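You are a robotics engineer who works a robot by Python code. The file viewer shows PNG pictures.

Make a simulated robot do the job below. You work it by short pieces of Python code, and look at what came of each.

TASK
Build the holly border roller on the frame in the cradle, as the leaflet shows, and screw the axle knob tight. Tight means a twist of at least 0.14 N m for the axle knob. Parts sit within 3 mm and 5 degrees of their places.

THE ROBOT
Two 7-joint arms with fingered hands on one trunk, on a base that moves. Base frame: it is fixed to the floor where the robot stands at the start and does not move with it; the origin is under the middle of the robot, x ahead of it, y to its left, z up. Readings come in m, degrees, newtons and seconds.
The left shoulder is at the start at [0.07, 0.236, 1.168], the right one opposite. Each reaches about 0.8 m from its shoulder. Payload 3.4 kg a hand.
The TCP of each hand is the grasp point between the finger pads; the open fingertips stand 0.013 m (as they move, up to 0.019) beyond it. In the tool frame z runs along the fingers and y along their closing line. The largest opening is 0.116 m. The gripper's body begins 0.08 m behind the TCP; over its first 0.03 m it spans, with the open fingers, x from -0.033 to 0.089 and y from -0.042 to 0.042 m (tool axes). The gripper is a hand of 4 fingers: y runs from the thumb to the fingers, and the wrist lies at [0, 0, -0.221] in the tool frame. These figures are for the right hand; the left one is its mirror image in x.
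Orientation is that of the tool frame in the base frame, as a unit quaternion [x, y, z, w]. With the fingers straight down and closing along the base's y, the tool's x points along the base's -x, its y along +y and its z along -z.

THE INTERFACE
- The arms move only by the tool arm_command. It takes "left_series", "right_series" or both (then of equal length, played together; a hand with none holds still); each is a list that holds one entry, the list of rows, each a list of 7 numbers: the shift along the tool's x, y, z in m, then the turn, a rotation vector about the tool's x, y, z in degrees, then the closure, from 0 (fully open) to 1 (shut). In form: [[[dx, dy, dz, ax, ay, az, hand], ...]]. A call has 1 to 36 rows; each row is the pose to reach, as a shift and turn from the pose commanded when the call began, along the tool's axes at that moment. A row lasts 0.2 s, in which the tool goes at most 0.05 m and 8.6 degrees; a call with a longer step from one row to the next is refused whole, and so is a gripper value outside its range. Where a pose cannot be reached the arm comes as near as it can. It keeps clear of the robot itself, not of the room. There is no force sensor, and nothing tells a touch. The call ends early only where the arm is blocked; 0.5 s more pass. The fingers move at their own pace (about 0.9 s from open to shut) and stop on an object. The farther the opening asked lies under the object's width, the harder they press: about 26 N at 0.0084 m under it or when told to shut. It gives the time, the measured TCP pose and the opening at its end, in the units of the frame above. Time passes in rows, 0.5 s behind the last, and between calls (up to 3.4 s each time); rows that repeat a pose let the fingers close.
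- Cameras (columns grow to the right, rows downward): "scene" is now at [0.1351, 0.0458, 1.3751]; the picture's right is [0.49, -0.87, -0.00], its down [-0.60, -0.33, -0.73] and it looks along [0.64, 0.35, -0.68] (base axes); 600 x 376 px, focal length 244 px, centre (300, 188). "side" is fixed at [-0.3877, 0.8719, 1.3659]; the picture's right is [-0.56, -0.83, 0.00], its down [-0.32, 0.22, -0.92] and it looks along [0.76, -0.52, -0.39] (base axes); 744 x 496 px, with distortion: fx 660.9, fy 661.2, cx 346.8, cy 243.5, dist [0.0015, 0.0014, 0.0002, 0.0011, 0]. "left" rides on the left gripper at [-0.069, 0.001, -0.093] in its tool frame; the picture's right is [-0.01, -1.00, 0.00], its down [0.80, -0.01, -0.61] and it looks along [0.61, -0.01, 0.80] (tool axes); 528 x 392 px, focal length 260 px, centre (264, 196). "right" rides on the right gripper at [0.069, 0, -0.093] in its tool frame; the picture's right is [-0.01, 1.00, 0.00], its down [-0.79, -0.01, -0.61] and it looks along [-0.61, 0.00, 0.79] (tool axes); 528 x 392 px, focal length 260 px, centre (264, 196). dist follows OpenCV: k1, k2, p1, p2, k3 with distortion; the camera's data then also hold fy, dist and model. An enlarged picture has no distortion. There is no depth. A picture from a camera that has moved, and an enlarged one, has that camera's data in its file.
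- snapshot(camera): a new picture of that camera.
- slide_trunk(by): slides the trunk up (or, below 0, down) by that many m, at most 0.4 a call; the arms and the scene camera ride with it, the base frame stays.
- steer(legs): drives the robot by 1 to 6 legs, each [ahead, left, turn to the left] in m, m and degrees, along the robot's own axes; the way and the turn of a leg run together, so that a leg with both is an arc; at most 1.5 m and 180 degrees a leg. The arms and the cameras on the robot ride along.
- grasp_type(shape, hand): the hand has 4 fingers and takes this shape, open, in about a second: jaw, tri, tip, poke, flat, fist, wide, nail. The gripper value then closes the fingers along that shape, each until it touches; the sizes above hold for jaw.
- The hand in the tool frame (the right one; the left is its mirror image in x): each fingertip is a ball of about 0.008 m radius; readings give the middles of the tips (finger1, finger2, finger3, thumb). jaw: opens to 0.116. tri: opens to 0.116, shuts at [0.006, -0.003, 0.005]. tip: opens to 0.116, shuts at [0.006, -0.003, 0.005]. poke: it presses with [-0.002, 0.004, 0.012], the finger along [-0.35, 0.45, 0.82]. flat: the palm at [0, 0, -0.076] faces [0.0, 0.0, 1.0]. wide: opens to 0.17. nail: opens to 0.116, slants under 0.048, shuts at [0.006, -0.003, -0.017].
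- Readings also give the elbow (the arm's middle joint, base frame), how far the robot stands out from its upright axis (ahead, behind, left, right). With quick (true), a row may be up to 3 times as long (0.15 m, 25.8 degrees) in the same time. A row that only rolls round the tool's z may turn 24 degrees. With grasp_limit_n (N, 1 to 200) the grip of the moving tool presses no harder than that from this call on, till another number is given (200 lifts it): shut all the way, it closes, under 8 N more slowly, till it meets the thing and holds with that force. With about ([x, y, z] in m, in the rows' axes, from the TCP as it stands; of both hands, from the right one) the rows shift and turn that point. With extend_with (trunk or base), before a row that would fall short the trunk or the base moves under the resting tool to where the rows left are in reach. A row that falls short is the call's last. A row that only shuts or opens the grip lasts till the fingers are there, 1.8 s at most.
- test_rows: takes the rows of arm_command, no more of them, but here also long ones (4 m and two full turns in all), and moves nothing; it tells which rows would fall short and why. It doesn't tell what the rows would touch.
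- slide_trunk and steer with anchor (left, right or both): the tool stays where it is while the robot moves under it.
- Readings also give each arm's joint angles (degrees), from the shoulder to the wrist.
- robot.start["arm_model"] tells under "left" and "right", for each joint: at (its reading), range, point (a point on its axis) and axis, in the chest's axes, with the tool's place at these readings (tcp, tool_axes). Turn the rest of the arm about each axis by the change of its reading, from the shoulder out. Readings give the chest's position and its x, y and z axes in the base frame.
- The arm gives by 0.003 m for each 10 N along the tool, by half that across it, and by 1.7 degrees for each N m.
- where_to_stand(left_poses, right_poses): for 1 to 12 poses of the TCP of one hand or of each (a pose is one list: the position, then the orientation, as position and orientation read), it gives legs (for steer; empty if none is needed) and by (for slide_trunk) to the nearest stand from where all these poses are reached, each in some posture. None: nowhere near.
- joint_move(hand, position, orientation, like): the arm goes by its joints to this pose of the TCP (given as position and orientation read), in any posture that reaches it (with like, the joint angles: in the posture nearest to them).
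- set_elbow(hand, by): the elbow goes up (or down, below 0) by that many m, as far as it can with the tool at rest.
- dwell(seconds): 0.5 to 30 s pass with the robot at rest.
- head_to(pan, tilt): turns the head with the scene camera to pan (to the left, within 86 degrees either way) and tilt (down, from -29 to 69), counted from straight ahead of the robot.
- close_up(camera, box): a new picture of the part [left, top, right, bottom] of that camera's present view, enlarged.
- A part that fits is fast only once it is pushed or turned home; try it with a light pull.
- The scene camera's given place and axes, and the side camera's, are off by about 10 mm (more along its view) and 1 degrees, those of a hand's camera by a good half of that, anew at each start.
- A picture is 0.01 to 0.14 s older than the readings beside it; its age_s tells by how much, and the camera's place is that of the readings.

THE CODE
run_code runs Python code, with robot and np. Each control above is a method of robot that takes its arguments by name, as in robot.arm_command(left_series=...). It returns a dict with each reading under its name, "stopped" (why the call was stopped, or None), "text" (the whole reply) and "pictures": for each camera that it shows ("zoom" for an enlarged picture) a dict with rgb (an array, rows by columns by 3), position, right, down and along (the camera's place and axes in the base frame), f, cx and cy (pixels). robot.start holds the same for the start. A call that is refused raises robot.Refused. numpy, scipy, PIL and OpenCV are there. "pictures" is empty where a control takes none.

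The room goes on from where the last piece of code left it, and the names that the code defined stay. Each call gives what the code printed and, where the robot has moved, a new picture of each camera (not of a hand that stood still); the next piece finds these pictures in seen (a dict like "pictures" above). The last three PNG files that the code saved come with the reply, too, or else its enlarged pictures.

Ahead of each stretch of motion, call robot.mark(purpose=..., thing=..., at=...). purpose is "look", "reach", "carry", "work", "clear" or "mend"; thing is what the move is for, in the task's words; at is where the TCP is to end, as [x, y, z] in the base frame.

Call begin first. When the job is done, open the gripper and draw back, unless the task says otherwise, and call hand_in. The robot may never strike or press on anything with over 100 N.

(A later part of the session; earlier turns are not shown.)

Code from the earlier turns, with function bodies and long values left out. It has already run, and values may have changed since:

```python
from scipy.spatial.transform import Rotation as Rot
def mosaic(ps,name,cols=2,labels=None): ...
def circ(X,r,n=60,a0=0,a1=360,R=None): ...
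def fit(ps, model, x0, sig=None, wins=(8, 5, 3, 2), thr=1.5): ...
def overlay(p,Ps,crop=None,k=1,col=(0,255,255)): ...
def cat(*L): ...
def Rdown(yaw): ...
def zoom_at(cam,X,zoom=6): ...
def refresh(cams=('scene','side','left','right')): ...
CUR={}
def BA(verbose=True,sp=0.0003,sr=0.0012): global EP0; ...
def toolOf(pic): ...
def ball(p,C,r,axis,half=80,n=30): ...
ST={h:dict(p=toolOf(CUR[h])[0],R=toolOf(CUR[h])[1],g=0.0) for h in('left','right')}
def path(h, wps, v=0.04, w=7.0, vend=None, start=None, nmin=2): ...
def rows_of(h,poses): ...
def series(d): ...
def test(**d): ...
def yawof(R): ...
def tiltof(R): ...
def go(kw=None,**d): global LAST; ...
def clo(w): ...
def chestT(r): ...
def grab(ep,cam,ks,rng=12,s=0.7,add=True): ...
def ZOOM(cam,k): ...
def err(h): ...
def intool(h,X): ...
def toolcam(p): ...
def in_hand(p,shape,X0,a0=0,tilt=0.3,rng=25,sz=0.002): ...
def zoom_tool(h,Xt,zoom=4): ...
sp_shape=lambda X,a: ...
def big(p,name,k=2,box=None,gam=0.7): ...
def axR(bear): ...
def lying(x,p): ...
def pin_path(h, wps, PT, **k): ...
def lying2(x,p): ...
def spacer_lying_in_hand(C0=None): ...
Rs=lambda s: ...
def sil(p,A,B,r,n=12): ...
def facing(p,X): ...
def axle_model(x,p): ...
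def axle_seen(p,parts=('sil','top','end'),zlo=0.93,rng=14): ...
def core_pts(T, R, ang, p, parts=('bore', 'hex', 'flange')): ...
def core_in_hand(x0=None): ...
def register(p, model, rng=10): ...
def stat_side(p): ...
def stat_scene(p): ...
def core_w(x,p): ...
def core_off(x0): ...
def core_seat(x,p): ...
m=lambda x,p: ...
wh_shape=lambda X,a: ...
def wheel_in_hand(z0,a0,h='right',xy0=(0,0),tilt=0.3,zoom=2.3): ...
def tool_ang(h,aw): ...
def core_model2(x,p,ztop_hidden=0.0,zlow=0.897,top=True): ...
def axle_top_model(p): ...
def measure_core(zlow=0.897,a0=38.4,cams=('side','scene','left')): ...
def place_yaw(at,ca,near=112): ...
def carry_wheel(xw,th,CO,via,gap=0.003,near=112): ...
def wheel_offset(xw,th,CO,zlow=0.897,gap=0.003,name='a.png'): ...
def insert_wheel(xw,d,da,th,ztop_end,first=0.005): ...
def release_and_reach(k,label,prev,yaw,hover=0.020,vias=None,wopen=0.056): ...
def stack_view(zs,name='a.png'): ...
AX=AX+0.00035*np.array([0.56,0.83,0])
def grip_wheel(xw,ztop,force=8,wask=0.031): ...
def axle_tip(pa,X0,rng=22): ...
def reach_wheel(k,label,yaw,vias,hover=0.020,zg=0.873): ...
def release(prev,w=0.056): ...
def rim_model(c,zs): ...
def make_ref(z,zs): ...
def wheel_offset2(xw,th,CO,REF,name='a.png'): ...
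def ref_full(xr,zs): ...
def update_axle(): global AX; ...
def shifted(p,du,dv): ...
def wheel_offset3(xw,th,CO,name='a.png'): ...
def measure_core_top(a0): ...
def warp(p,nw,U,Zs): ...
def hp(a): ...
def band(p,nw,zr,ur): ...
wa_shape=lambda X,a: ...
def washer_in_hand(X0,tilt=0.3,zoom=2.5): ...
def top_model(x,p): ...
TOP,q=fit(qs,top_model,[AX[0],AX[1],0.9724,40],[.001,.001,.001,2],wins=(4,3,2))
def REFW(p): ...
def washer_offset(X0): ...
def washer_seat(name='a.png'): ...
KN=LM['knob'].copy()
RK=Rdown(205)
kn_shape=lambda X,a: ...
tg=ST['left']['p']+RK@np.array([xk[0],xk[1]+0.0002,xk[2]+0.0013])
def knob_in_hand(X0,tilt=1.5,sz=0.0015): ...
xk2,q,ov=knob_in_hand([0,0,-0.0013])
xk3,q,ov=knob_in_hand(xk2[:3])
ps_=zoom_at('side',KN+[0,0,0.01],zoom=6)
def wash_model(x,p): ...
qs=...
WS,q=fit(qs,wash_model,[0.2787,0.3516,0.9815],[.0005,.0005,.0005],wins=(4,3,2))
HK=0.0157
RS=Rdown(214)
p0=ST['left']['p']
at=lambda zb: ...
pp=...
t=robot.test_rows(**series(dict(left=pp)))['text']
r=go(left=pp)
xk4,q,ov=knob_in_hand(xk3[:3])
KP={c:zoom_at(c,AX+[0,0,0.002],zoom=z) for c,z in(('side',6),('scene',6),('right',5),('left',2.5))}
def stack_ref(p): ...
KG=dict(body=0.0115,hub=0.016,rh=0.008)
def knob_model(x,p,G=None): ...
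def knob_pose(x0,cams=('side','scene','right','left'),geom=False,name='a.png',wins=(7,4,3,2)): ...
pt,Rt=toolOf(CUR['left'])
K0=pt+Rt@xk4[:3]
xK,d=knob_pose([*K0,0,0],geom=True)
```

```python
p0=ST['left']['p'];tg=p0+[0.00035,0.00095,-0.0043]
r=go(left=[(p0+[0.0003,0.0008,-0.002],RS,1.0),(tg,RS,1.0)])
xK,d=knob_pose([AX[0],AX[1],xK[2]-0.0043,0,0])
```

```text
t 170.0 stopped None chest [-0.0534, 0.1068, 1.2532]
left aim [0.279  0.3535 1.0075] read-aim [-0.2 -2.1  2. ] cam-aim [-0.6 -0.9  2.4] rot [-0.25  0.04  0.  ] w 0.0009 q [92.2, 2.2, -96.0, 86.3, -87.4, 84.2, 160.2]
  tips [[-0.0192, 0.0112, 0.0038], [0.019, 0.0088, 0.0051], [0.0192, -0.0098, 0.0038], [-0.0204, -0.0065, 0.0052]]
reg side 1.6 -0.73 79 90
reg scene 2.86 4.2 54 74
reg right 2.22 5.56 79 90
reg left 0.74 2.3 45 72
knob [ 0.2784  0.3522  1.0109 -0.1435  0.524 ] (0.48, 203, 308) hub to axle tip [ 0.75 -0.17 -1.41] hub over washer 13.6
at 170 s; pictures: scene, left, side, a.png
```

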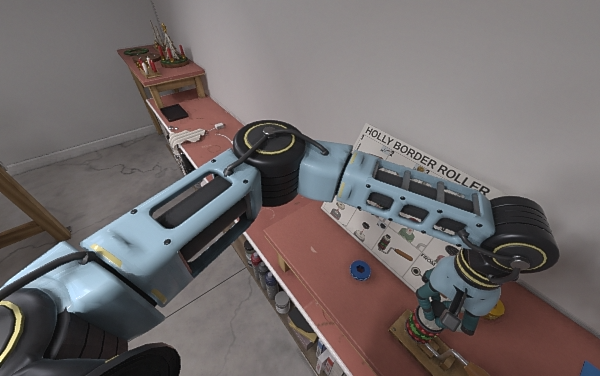

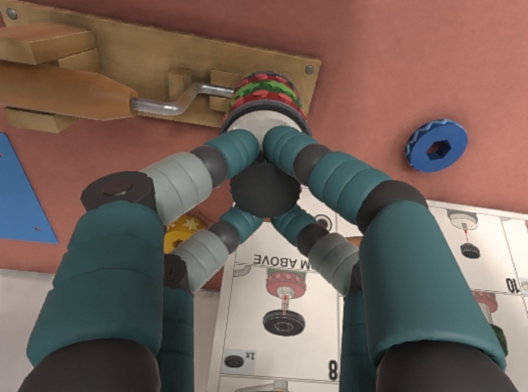

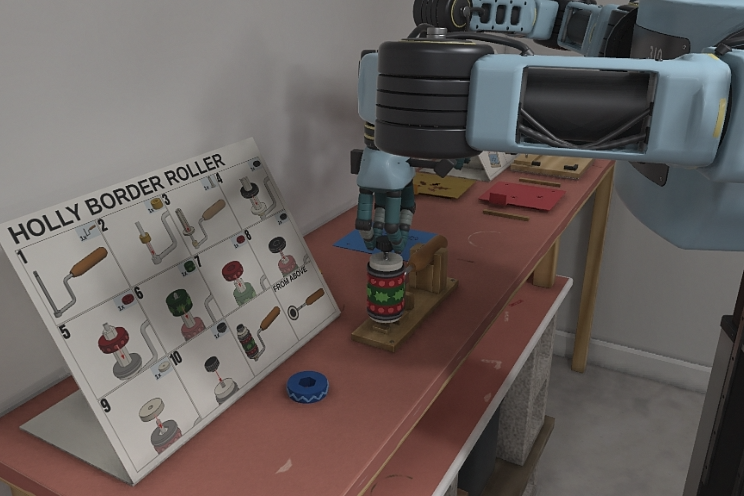

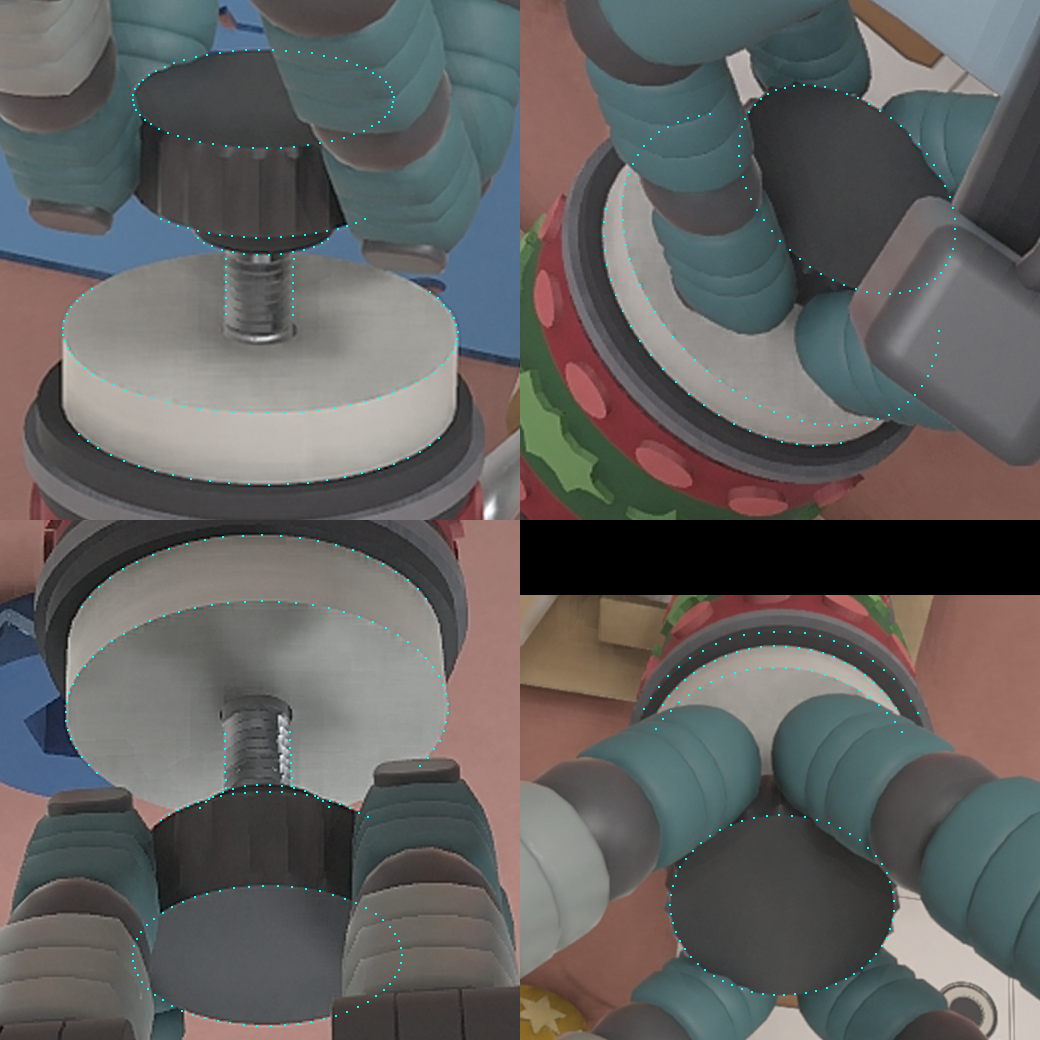

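```python
p0=ST['left']['p']+[0.0005,0,0]
robot.mark(purpose='work',thing='axle knob',at=[AX[0],AX[1],0.997])
r=go(left=[(p0-[0,0,dz],RS,1.0) for dz in(0.001,0.0028,0.0045)])
xK,d=knob_pose([AX[0],AX[1],xK[2]-0.004,0,0])
xk5,q,ov=knob_in_hand(xk4[:3]);print(xk5*[1000,1000,1000,1,1,1],q)
```

```text
t 171.0 stopped None chest [-0.0534, 0.1068, 1.2532]
left aim [0.2795 0.3535 1.003 ] read-aim [-1.4 -1.5  2.5] cam-aim [-1.  -0.5  0.4] rot [-0.26  0.11 -0.03] w 0.0009 q [91.7, 1.9, -96.4, 85.7, -87.8, 83.7, 160.0]
  tips [[-0.0192, 0.0112, 0.0038], [0.019, 0.0088, 0.0051], [0.0192, -0.0098, 0.0038], [-0.0204, -0.0065, 0.0052]]
reg side 0.79 -1.06 79 90
reg scene 3.15 3.33 51 74
reg right 1.68 5.39 69 90
reg left 5.15 -3.41 46 72
knob [ 0.2795  0.3522  1.0055 -0.2874  0.7515] (0.28, 207, 308) hub to axle tip [-0.23 -0.18  3.96] hub over washer 8.24
[ 0.1001  0.1914 -1.4368 -0.      0.2129 -0.2832] (0.27, 46, 60)
at 171 s; pictures: scene, left, side, a.png
```

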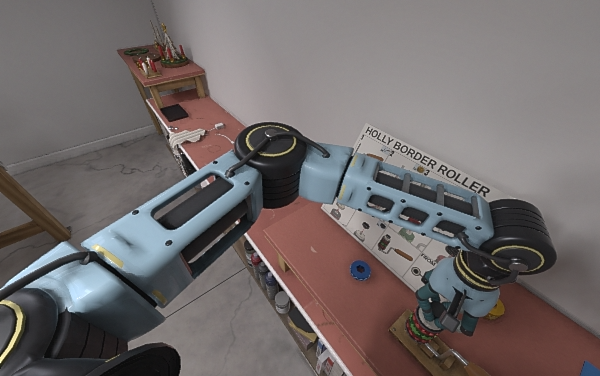

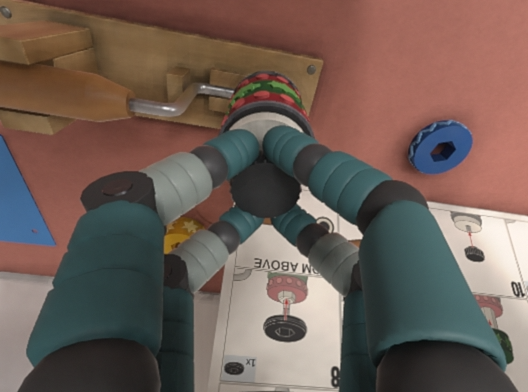

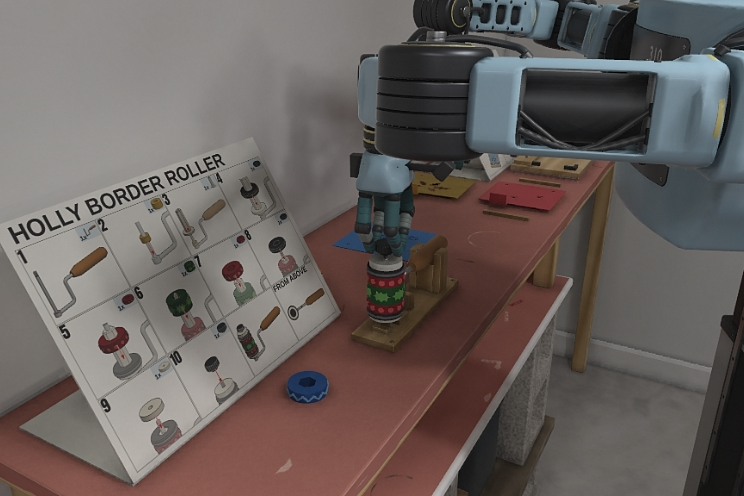

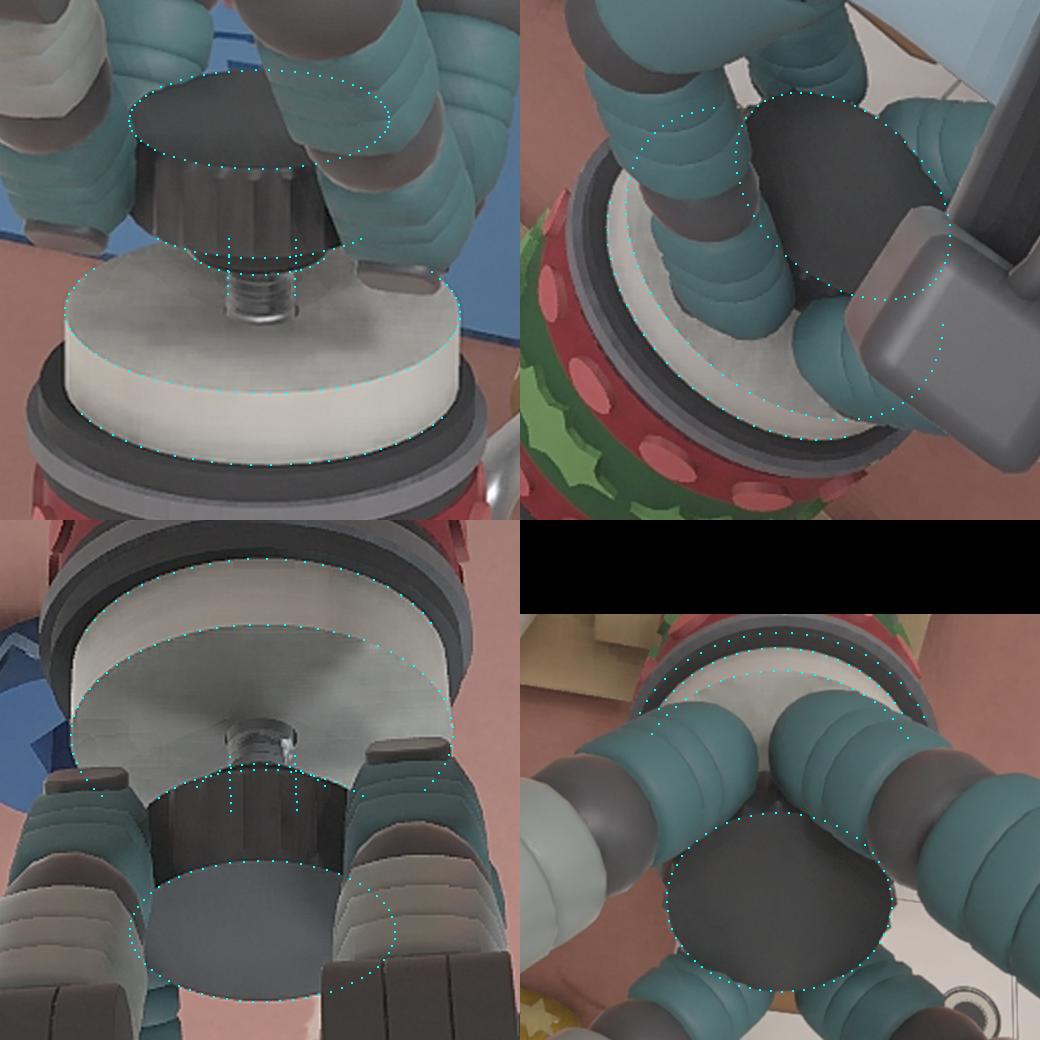

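```python
def stack_ref(p):
    T=WS;a0=facing(p,T);L=[circ(T,0.023,50,a0-100,a0+100),circ(T-[0,0,0.009],0.023,24,a0-65,a0+65)]
    if p['cam']=='left': L=[circ(T,0.023,24,a0-55,a0+55),circ(T-[0,0,0.009],0.023,24,a0-55,a0+55),circ(TOP[:3],0.0256,24,a0-60,a0+60)]
    return cat(*L)
for i in range(3):
    p0=ST['left']['p'];z0=xK[2]
    r=go(left=[(p0-[0,0,dz],RS,1.0) for dz in(0.001,0.002)])
    xK,d=knob_pose([AX[0],AX[1],z0-0.0012,0,0],cams=('side','scene','right'))
    xk5,q,ov=knob_in_hand(xk5[:3]);print(xk5*[1000,1000,1000,1,1,1],q,'moved',(z0-xK[2])*1000)
    if z0-xK[2]<0.0012 or xK[2]<0.9995: break
```

```text
t 171.5 stopped None chest [-0.0533, 0.1068, 1.2532]
left aim [0.2795 0.3535 1.001 ] read-aim [-0.5 -1.9  1.6] cam-aim [-0.8 -1.4  0.8] rot [-0.31  0.    0.01] w 0.0009 q [91.6, 2.0, -96.5, 85.8, -87.9, 83.5, 160.0]
  tips [[-0.0192, 0.0112, 0.0038], [0.019, 0.0088, 0.0051], [0.0192, -0.0098, 0.0038], [-0.0204, -0.0065, 0.0052]]
reg side -1.29 -0.47 71 74
reg scene 1.92 1.06 54 74
reg right 0.34 6.46 70 74
knob [ 0.2791  0.3519  1.0038 -0.212   0.4634] (0.32, 155, 248) hub to axle tip [0.1  0.1  5.66] hub over washer 6.53
[ 0.0086  0.2166 -1.4853  0.      0.0842 -0.1387] (0.29, 49, 60) moved 1.7064266318969068
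t 172.1 stopped None chest [-0.0539, 0.1067, 1.2532]
left aim [0.2795 0.3535 0.999 ] read-aim [-1.  -2.2  3.1] cam-aim [-1.6 -1.   2.7] rot [-0.24 -0.03 -0.01] w 0.0011 q [91.5, 2.0, -96.6, 85.9, -88.0, 83.4, 160.1]
  tips [[-0.0192, 0.0112, 0.0038], [0.019, 0.0088, 0.0051], [0.0192, -0.0098, 0.0038], [-0.0204, -0.0065, 0.0052]]
reg side 0.65 -0.31 69 74
reg scene 1.71 2.99 57 74
reg right 2.34 6.27 70 74
knob [ 0.2791  0.352   1.0037 -0.06    0.0443] (0.28, 154, 248) hub to axle tip [-0.07 -0.05  5.75] hub over washer 6.45
[ 0.0881  0.0861 -1.8378  0.      0.386   0.0788] (0.26, 48, 60) moved 0.0813436344737628
at 172 s; pictures: scene, side, a.png
```

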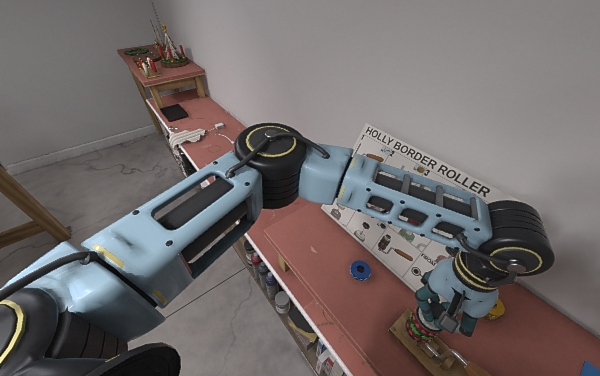

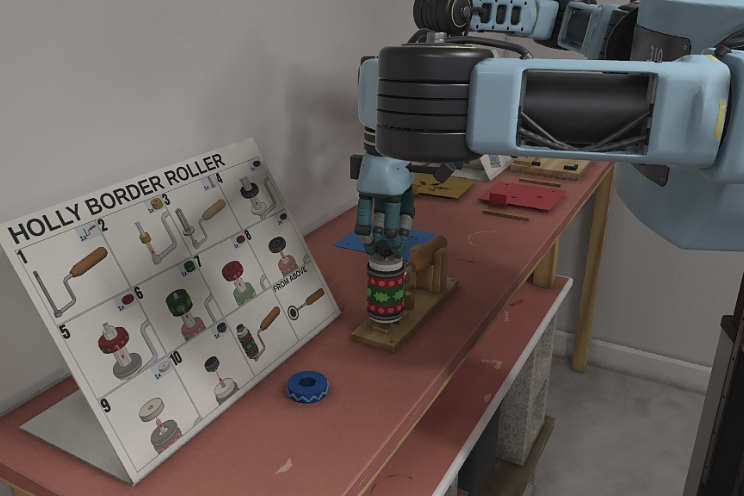

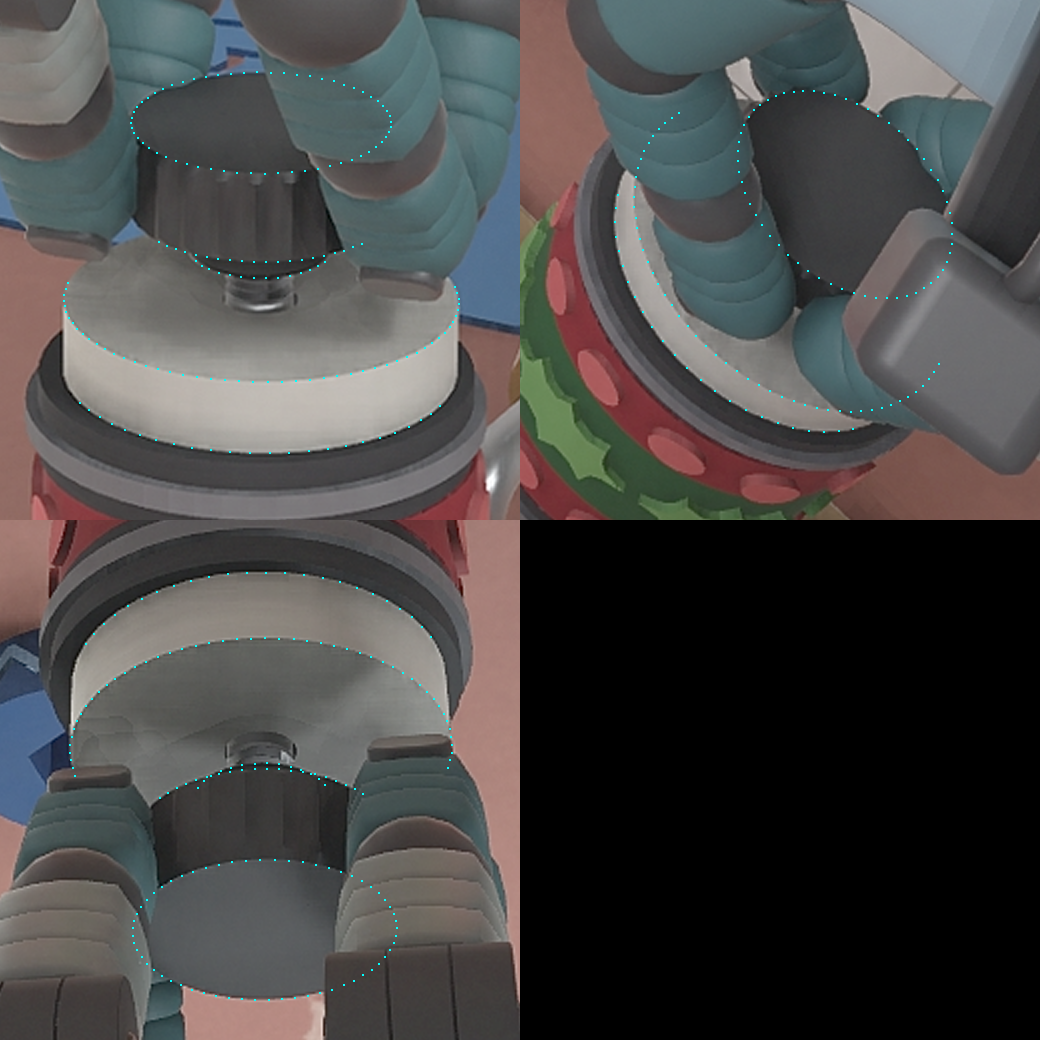

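```python
def roll(deg,rate=20,dz=0.0,g=None,h='left'):
    s0=ST[h];g=s0['g'] if g is None else g;N=max(1,int(np.ceil(abs(deg)/rate+(1.0 if abs(deg)>2.5*rate else 0))));wt=np.ones(N)
    if N>=4: wt[0]=0.55;wt[-1]=0.45
    s=np.cumsum(wt)/wt.sum()
    return [(s0['p']+[0,0,dz*k],s0['R']@Rot.from_euler('z',deg*k,degrees=True).as_matrix(),g) for k in s]
def knob_z(x0,name='a.png',cams=('side','scene','right')):
    refresh(('right',));zz=dict(side=6,scene=6,right=5)
    raw=[zoom_at(c,AX+[0,0,0.002],zoom=zz[c]) for c in cams];qs=[register(p,stack_ref,rng=6) for p in raw]
    m=lambda x,p:knob_model([x[0],x[1],x[2],0,0],p)
    best=None
    for dz in(0,-0.0015,-0.003):
        x,q=fit(qs,m,[AX[0],AX[1],x0+dz],[.0003,.0003,.002],wins=(4,3,2))
        if best is None or q[1]>best[1][1]:best=(x,q)
    x,q=best;print('knob',x,q,'hub over washer',round((x[2]-KG['hub']-WS[2])*1000,2))
    mosaic([overlay(p,np.vstack([m(x,p)[0],stack_ref(p)[0]]),crop=240,k=2) for p in qs],name,3);return x[2]
r=go(left=roll(160,rate=16))
zk=knob_z(xK[2]);xk5,q,ov=knob_in_hand(xk5[:3]);print(xk5*[1000,1000,1000,1,1,1],q)
```

```text
t 175.0 stopped None chest [-0.0538, 0.1062, 1.2541]
left aim [0.2795 0.3535 0.999 ] read-aim [ 0.3 -1.4  2.1] cam-aim [ 0.2 -0.1  1.6] rot [-0.1   0.   -0.33] w 0.001 q [90.3, 1.9, -95.5, 85.6, -89.2, 84.4, -0.3]
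  tips [[-0.0192, 0.0112, 0.0038], [0.0184, 0.0082, 0.0042], [0.0192, -0.0098, 0.0038], [-0.0201, -0.0067, 0.0048]]
reg side -2.66 -1.45 69 74
reg scene 3.14 0.41 57 74
reg right -1.71 6.49 68 74
knob [0.2792 0.3519 1.0031] (0.53, 140, 248) hub over washer 5.86
[-0.1641  0.1108 -2.1726  0.     -0.1334  0.4067] (0.28, 44, 60)
at 175 s; pictures: scene, left, side, a.png
```

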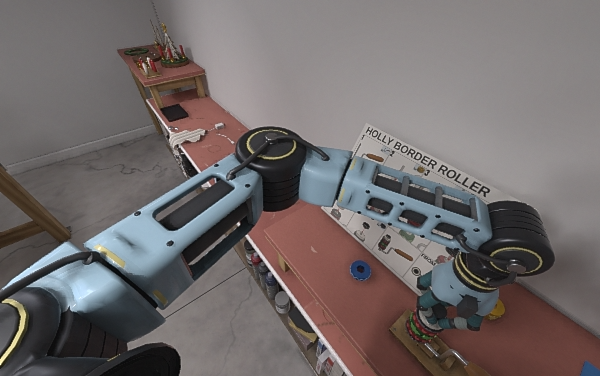

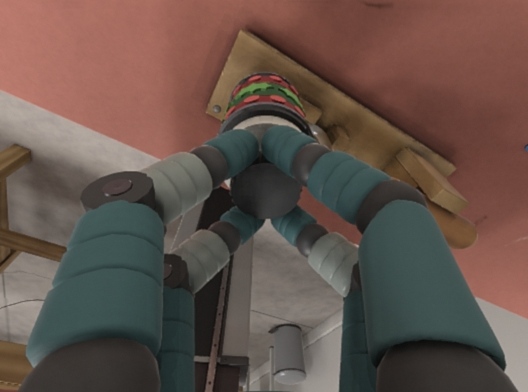

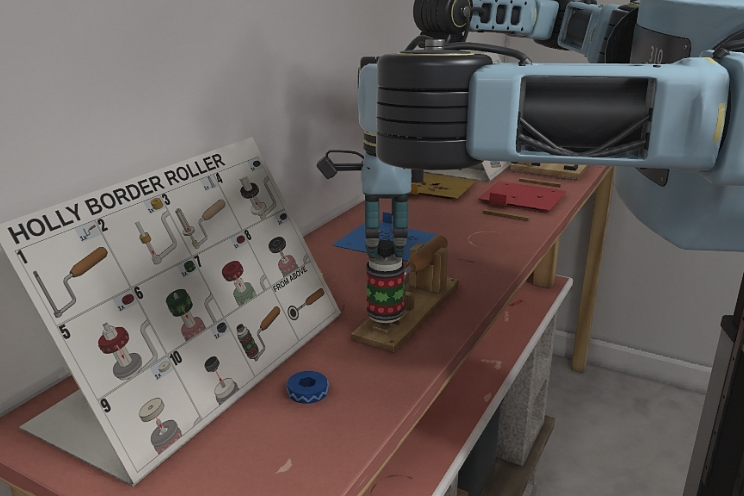

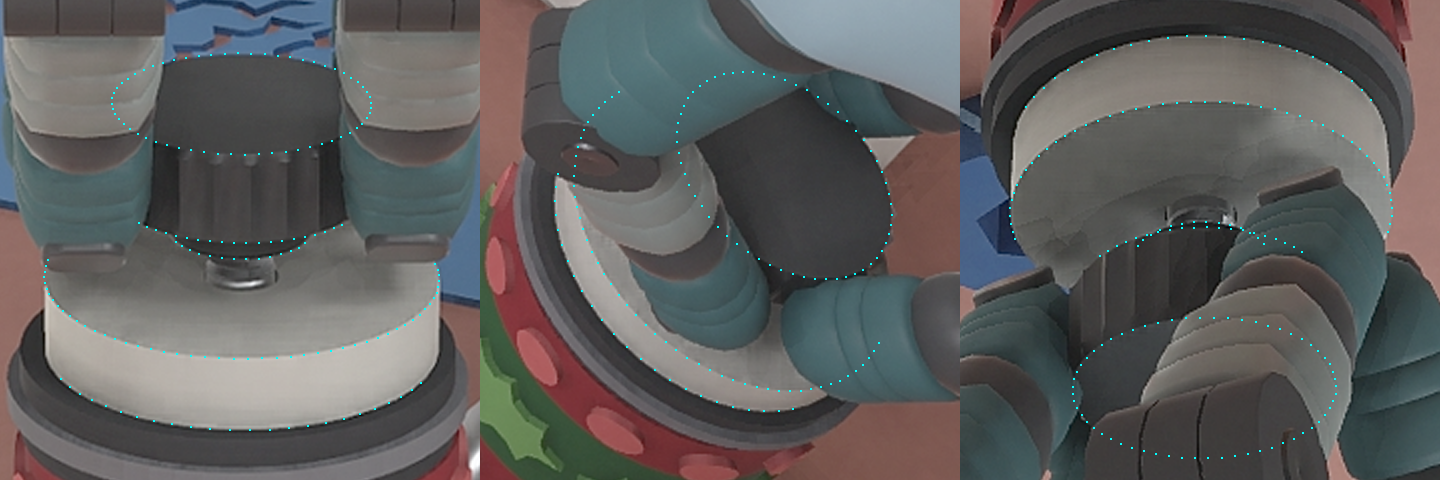

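```python
try:
    r=go(left=roll(166,rate=20,dz=-0.0003));HELIX=True
except robot.Refused as e:
    print('refused',e);HELIX=False
    r=go(left=roll(166,rate=20))
zk=knob_z(zk-0.0003);xk5,q,ov=knob_in_hand(xk5[:3]);print(xk5*[1000,1000,1000,1,1,1],q,HELIX)
```

```text
t 177.5 stopped None chest [-0.0535, 0.1065, 1.2541]
left aim [0.2795 0.3535 0.9987] read-aim [-0.1 -1.3  1.9] cam-aim [-1.4 -1.1  1.4] rot [ 0.2  -0.02  0.12] w 0.001 q [89.9, 1.8, -95.2, 85.8, -90.0, 84.9, -165.5]
  tips [[-0.0192, 0.0112, 0.0038], [0.0194, 0.0075, 0.0042], [0.0192, -0.0098, 0.0038], [-0.0198, -0.0043, 0.0038]]
reg side 0.96 -0.62 72 74
reg scene 2.1 2.43 52 74
reg right 1.76 6.29 68 74
knob [0.2792 0.352  1.0026] (0.44, 129, 248) hub over washer 5.33
[-0.045  -0.0659 -2.0325 -0.      0.7052 -0.172 ] (0.27, 44, 60) True
at 178 s; pictures: scene, left, side, a.png
```

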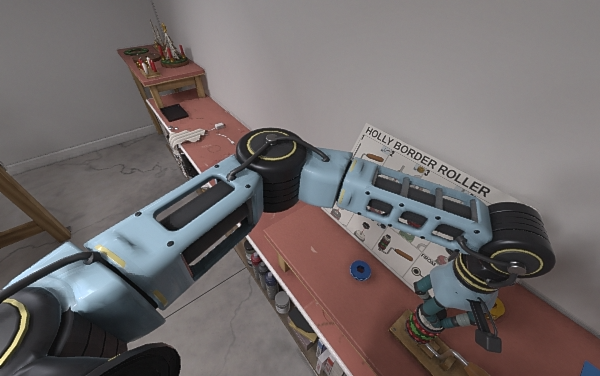

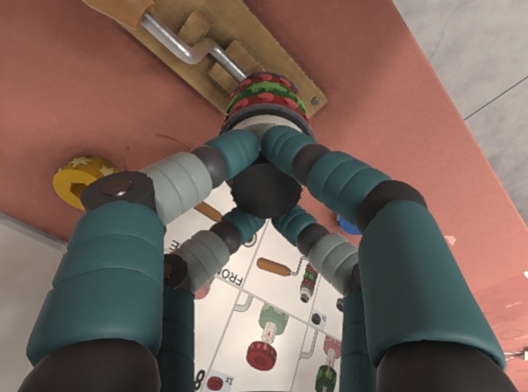

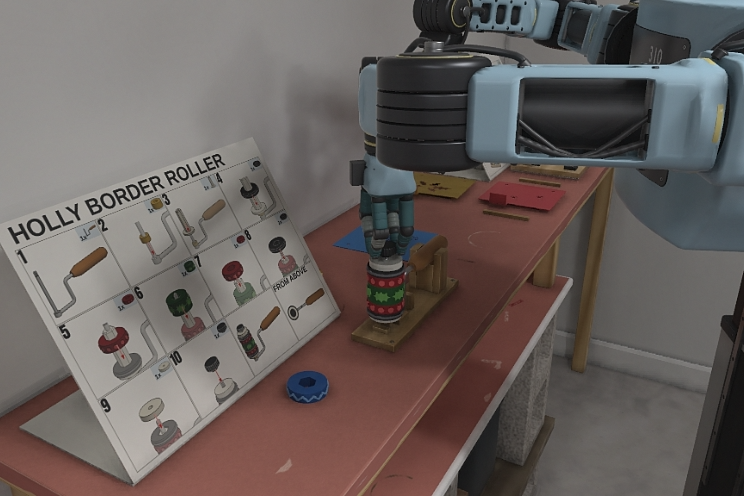

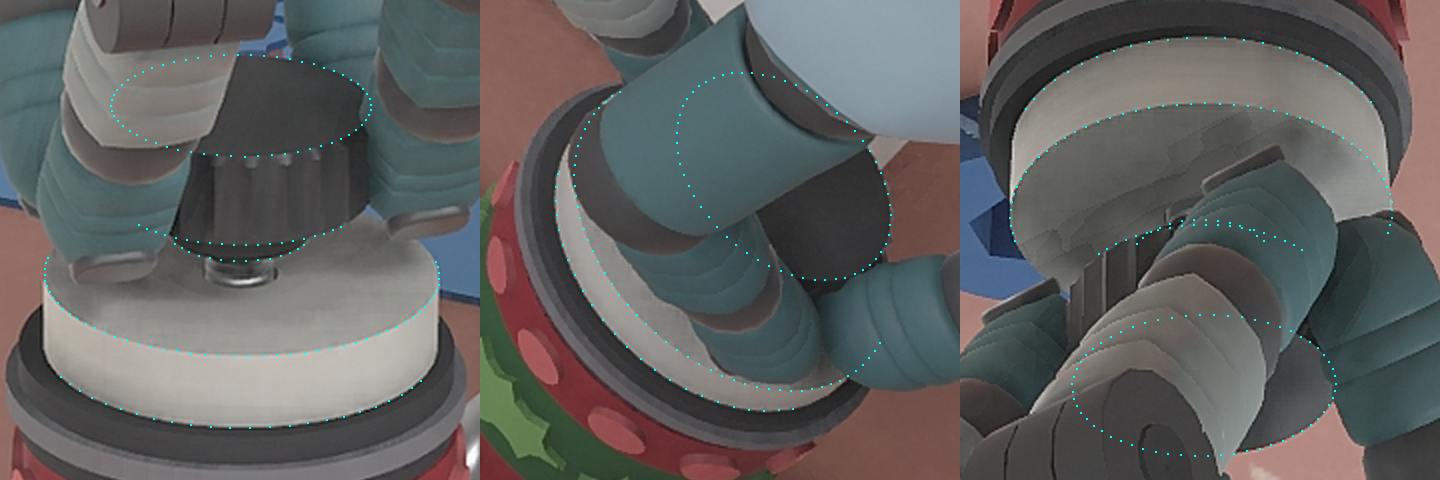

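```python
def wind_back(deg,dz):
    s0=ST['left'];g=clo(0.025);pp=[(s0['p'],s0['R'],g)]+roll(-deg,rate=23,dz=dz,g=g)
    go(left=pp)
    x,q,ov=knob_in_hand([0,0,-0.0015],tilt=0.3);print('in hand',(x[:3]*1000).round(2),q);return x,ov
def stroke(x,deg,force=7,ztop=-0.0013,rate=20):
    s0=ST['left'];c=s0['R']@np.array([x[0]*0.6,x[1]*0.6,(x[2]-ztop)*0.8]);p1=s0['p']+c
    ST_=dict(s0);ST['left']=dict(p=p1,R=s0['R'],g=1.0);rr=roll(deg,rate=rate,dz=-0.00125*deg/360-0.0003);ST['left']=ST_
    go(kw=dict(grasp_limit_n=force),left=[(p1,s0['R'],clo(0.016)),(p1,s0['R'],1.0)]+rr)
x,ov=wind_back(328,0.0018);big(ov,'b.png',k=1)
zk0=knob_z(zk,name='c.png')
assert abs(zk0-zk)<0.0005 and np.abs(x[:2]).max()<0.002
stroke(x,328)
zk=knob_z(zk0-0.0011);xk5,q,ov=knob_in_hand([0,0,-0.0015]);print(xk5*[1000,1000,1000,1,1,1],q)
```

```text
t 182.3 stopped None chest [-0.0533, 0.1072, 1.2538]
left aim [0.2795 0.3535 1.0005] read-aim [-0.1 -1.5  0.8] cam-aim [-1.9 -0.6  1. ] rot [-0.05 -0.17  0.1 ] w 0.026 q [91.4, 2.0, -96.5, 86.1, -88.5, 83.5, 162.6]
  tips [[-0.0193, 0.02, 0.0049], [0.0189, 0.0194, 0.0041], [0.0187, -0.0195, 0.0043], [-0.0194, -0.0209, 0.004]]
in hand [-0.3  -0.09 -1.31] (0.24, 52, 60)
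reg side 1.95 -0.37 69 74
reg scene 2.23 3.77 43 74
reg right 2.98 6.08 56 74
knob [0.2791 0.3521 1.0026] (0.25, 147, 248) hub over washer 5.32
t 187.5 stopped None chest [-0.0533, 0.1077, 1.2538]
left aim [0.2793 0.3534 0.9991] read-aim [-0.  -1.2  2.2] cam-aim [ 0.1 -0.8  0.4] rot [ 0.08 -0.04  0.02] w 0.0107 q [89.8, 1.8, -95.2, 85.6, -90.0, 84.9, -165.8]
  tips [[-0.0185, 0.0132, 0.0046], [0.0192, 0.0027, 0.0022], [0.019, -0.0091, 0.0035], [-0.0182, -0.0137, 0.0032]]
reg side 7.28 -2.23 67 74
reg scene 3.54 7.47 45 74
reg right 6.29 5.05 66 74
knob [0.279  0.3519 1.0016] (0.53, 130, 248) hub over washer 4.32
[-2.2726 -0.5735 -2.2414  0.     -0.1825  0.4584] (0.19, 53, 60)
at 188 s; pictures: scene, left, side, b.png, c.png, a.png
```

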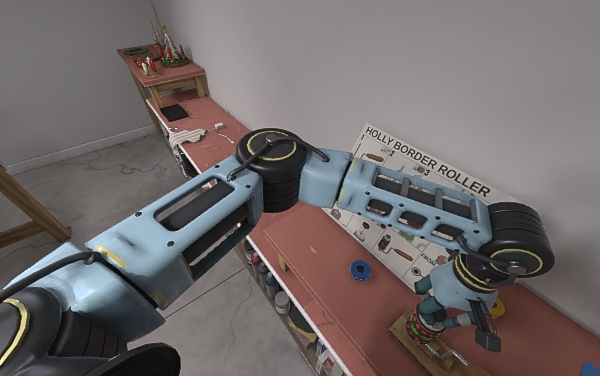

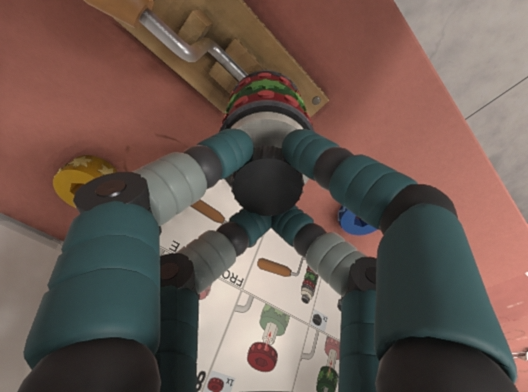

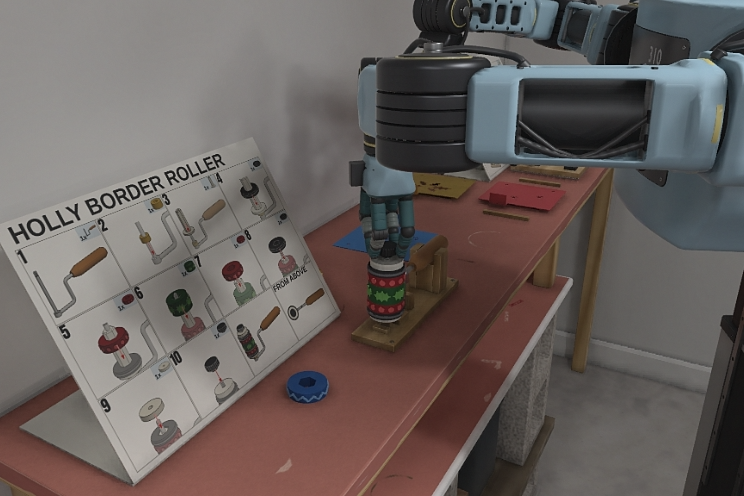

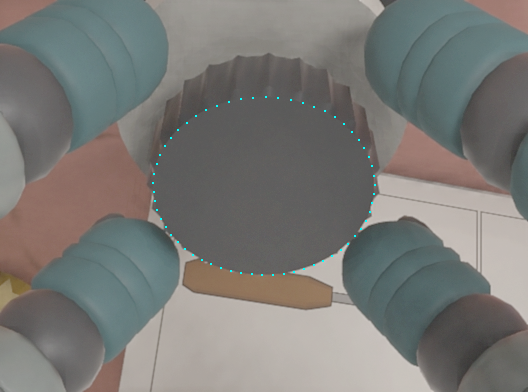

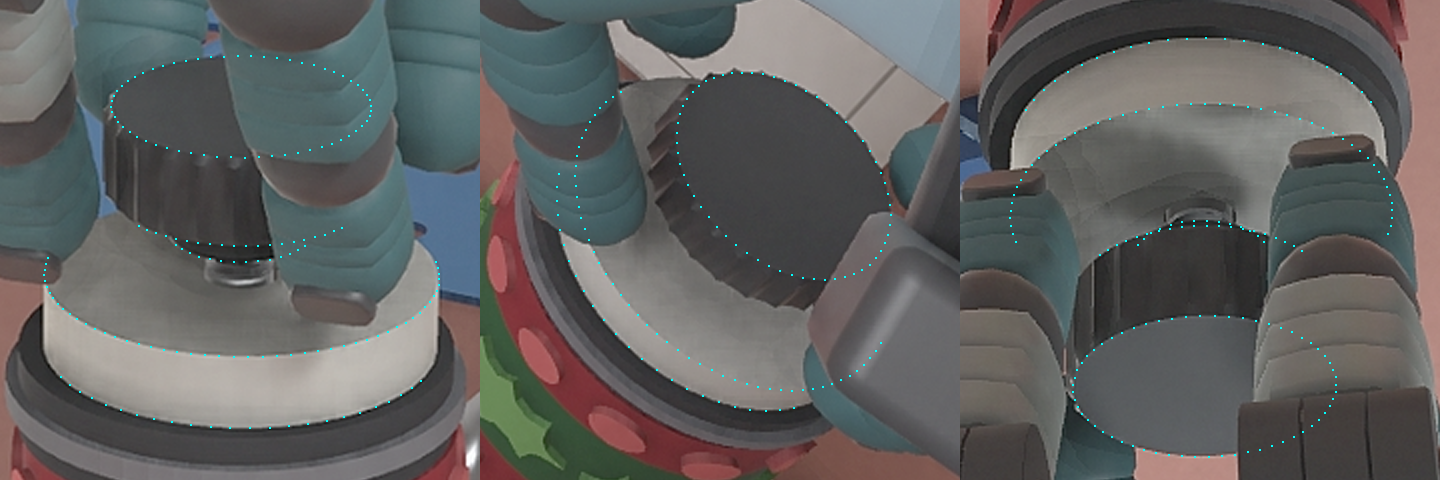

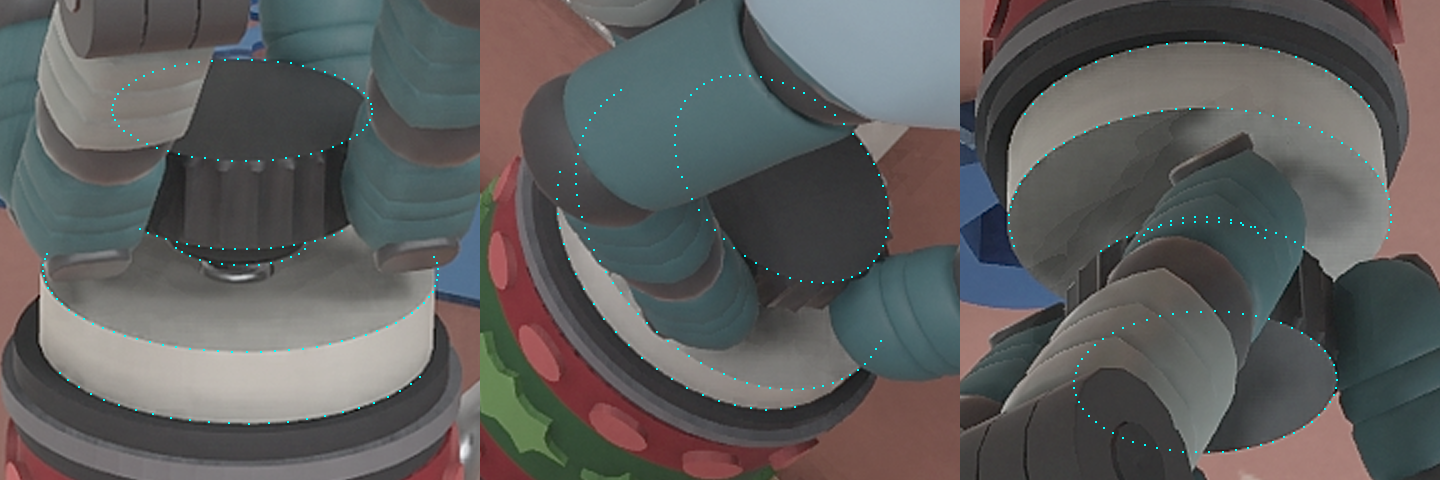

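```python
import inspect
robot.mark(purpose='work',thing='axle knob',at=[0.2793,0.3534,0.9995])
x,ov=wind_back(328,0.0010)
zk=knob_z(1.0016,'a.png')
try:
    ov.save('b.png')
except Exception as e:
    print(type(ov),e)
```

```text
t 192.1 stopped None chest [-0.0531, 0.1071, 1.2537]
left aim [0.2793 0.3534 1.0001] read-aim [-0.5 -2.8  0.9] cam-aim [-0.5 -1.2  0.6] rot [0.24 0.15 0.07] w 0.0262 q [91.4, 1.6, -96.6, 85.6, -88.4, 83.8, 162.4]
  tips [[-0.0181, 0.0209, 0.0043], [0.0187, 0.0205, 0.004], [0.0188, -0.0205, 0.0045], [-0.0191, -0.0201, 0.0041]]
in hand [-0.52  0.24 -1.12] (0.21, 51, 60)
reg side 1.3 -1.81 67 74
reg scene 4.41 3.89 46 74
reg right 0.86 4.35 54 74
knob [0.2792 0.352  1.0016] (0.3, 156, 248) hub over washer 4.35
<class 'dict'> 'dict' object has no attribute 'save'
at 192 s; pictures: scene, left, side, a.png
```

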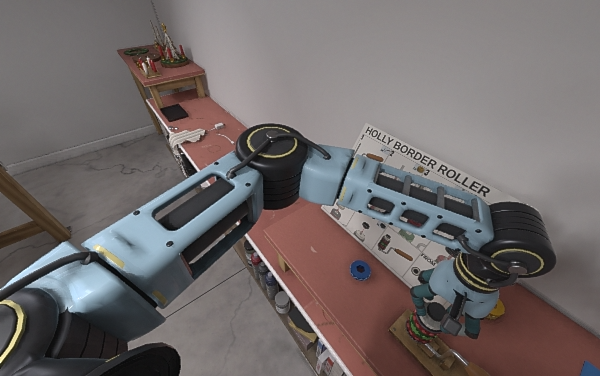

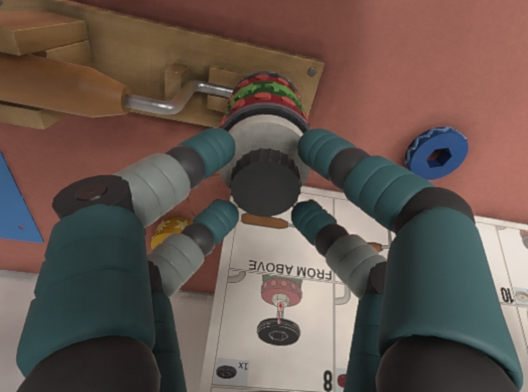

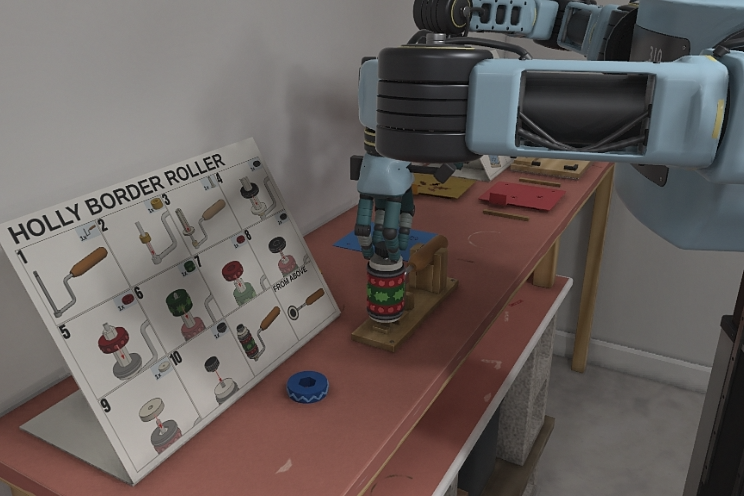

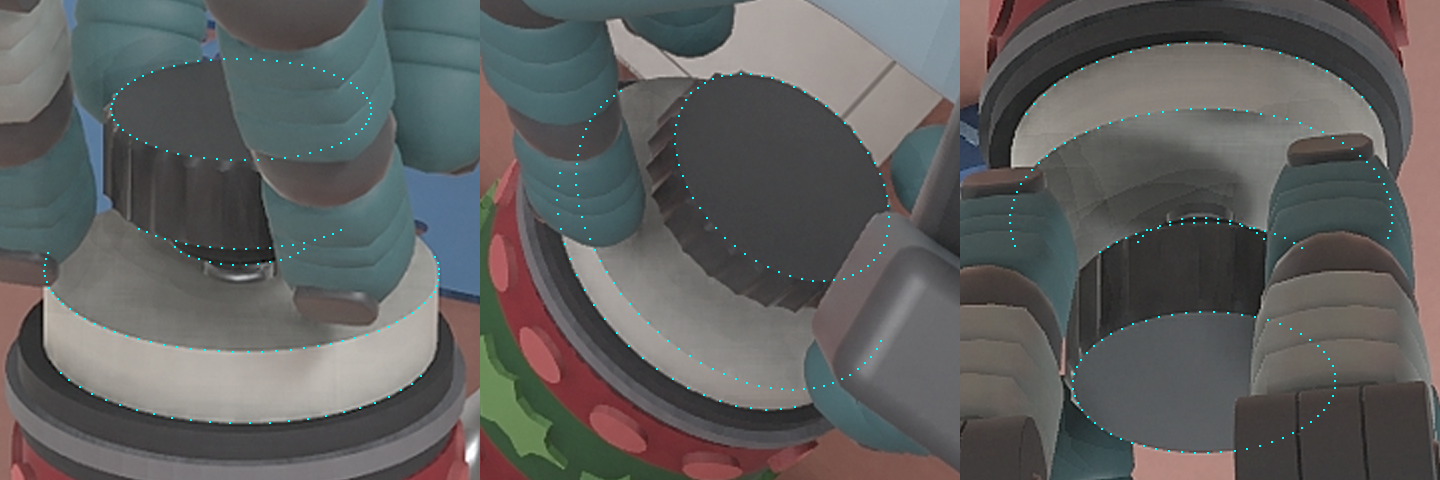

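```python
def stroke(x,deg,force=7,ztop=-0.0013,rate=20,gain=0.6):
    s0=ST['left'];c=s0['R']@np.array([x[0]*gain,x[1]*gain,(x[2]-ztop)*0.8]);p1=s0['p']+c
    ST_=dict(s0);ST['left']=dict(p=p1,R=s0['R'],g=1.0);rr=roll(deg,rate=rate,dz=-0.00125*deg/360-0.0003);ST['left']=ST_
    go(kw=dict(grasp_limit_n=force),left=[(p1,s0['R'],clo(0.018)),(p1,s0['R'],1.0)]+rr)
robot.mark(purpose='work',thing='axle knob',at=[0.2793,0.3534,0.9985])
stroke(x,328,force=7)
zk=knob_z(1.0005,'a.png')
xx,q,ov=knob_in_hand([0,0,-0.0015],tilt=0.3);print('in hand',(xx[:3]*1000).round(2),q)
```

```text
t 197.5 stopped None chest [-0.053, 0.1072, 1.2536]
left aim [0.2792 0.3531 0.9985] read-aim [ 0.1 -1.2  1.7] cam-aim [-0.7 -1.3  2.4] rot [-0.03 -0.18 -0.11] w 0.0142 q [89.8, 2.0, -95.2, 85.9, -90.0, 84.7, -165.7]
  tips [[-0.0194, 0.0119, 0.0035], [0.019, 0.0101, 0.0025], [0.0195, -0.0097, 0.0027], [-0.0193, -0.0137, 0.0027]]
reg side 4.81 -1.23 70 74
reg scene 3.25 5.93 41 74
reg right 4.44 4.36 71 74
knob [0.2791 0.3519 1.0004] (0.46, 123, 248) hub over washer 3.13
in hand [-0.68 -0.74 -1.32] (0.26, 47, 60)
at 198 s; pictures: scene, left, side, a.png
```

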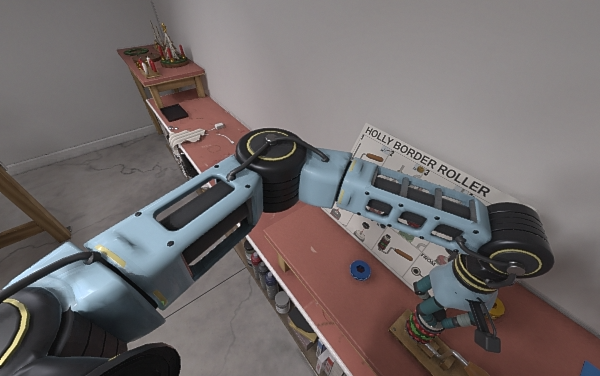

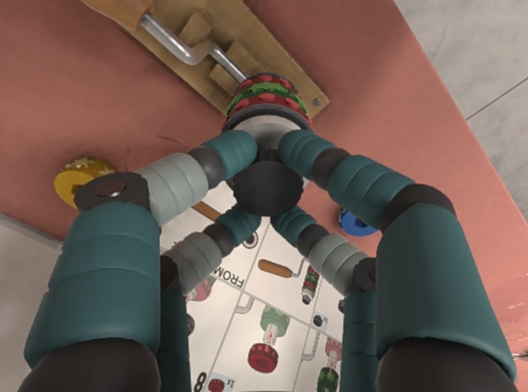

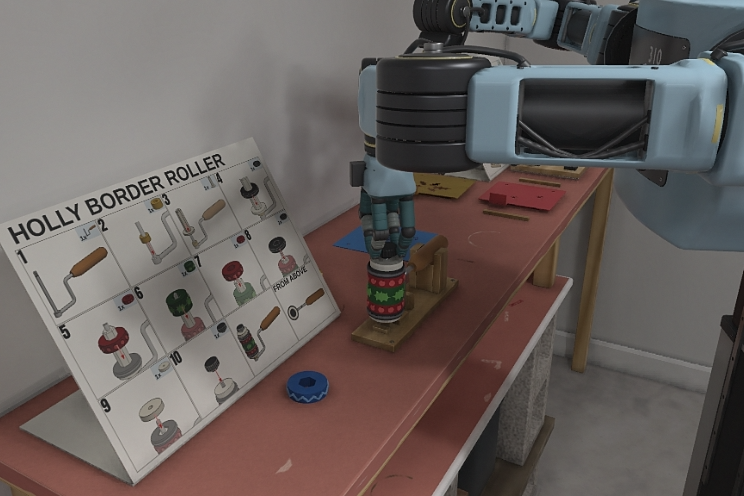

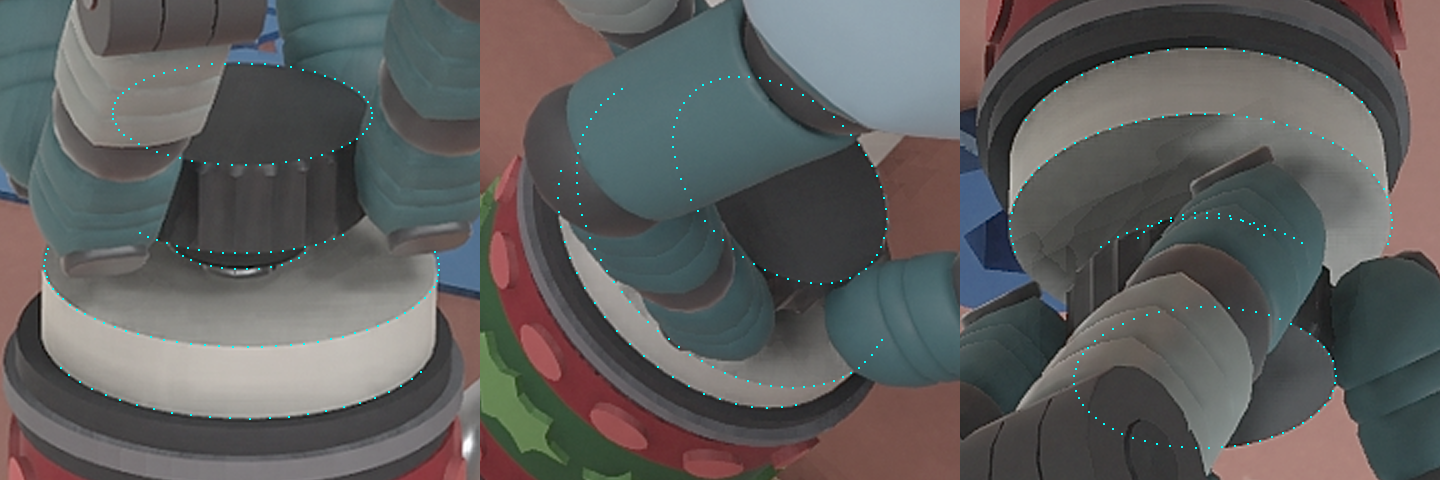

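```python
robot.mark(purpose='work',thing='axle knob',at=[0.2792,0.3531,0.9975])
x,ov=wind_back(328,0.0004)
if max(abs(x[0]),abs(x[1]))<0.002 and abs(x[2]+0.0013)<0.002:
    stroke(x,328,force=7)
    zk=knob_z(0.9993,'a.png')
    xx,q,ov=knob_in_hand([0,0,-0.0015],tilt=0.3);print('in hand',(xx[:3]*1000).round(2),q)
```

```text
t 202.1 stopped None chest [-0.0531, 0.1057, 1.2521]
left aim [0.2792 0.3531 0.9989] read-aim [-1.3 -3.5  1.7] cam-aim [-1.1 -2.3  1. ] rot [0.2  0.09 0.12] w 0.0258 q [91.4, 1.8, -96.5, 86.0, -88.4, 83.9, 162.7]
  tips [[-0.0185, 0.0198, 0.0035], [0.0187, 0.0208, 0.0052], [0.0189, -0.0205, 0.0038], [-0.0188, -0.0199, 0.0036]]
in hand [ 1.07  0.58 -0.79] (0.23, 46, 60)
t 207.9 stopped None chest [-0.0527, 0.1055, 1.2521]
left aim [0.2799 0.3532 0.9971] read-aim [-1.  -2.2  1.8] cam-aim [-0.6 -1.8  2. ] rot [-0.21  0.12  0.24] w 0.0115 q [89.6, 2.0, -95.1, 85.6, -89.9, 84.8, -165.8]
  tips [[-0.0192, 0.0105, 0.0046], [0.0186, 0.009, 0.0028], [0.0185, -0.0099, 0.0024], [-0.0189, -0.0118, 0.0038]]
reg side 1.13 -0.43 71 74
reg scene 1.96 2.78 40 74
reg right 3.61 4.72 72 74
knob [0.2791 0.352  0.9993] (0.47, 133, 248) hub over washer 2.04
in hand [-0.54 -0.73 -1.86] (0.24, 48, 60)
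at 208 s; pictures: scene, side, a.png
```

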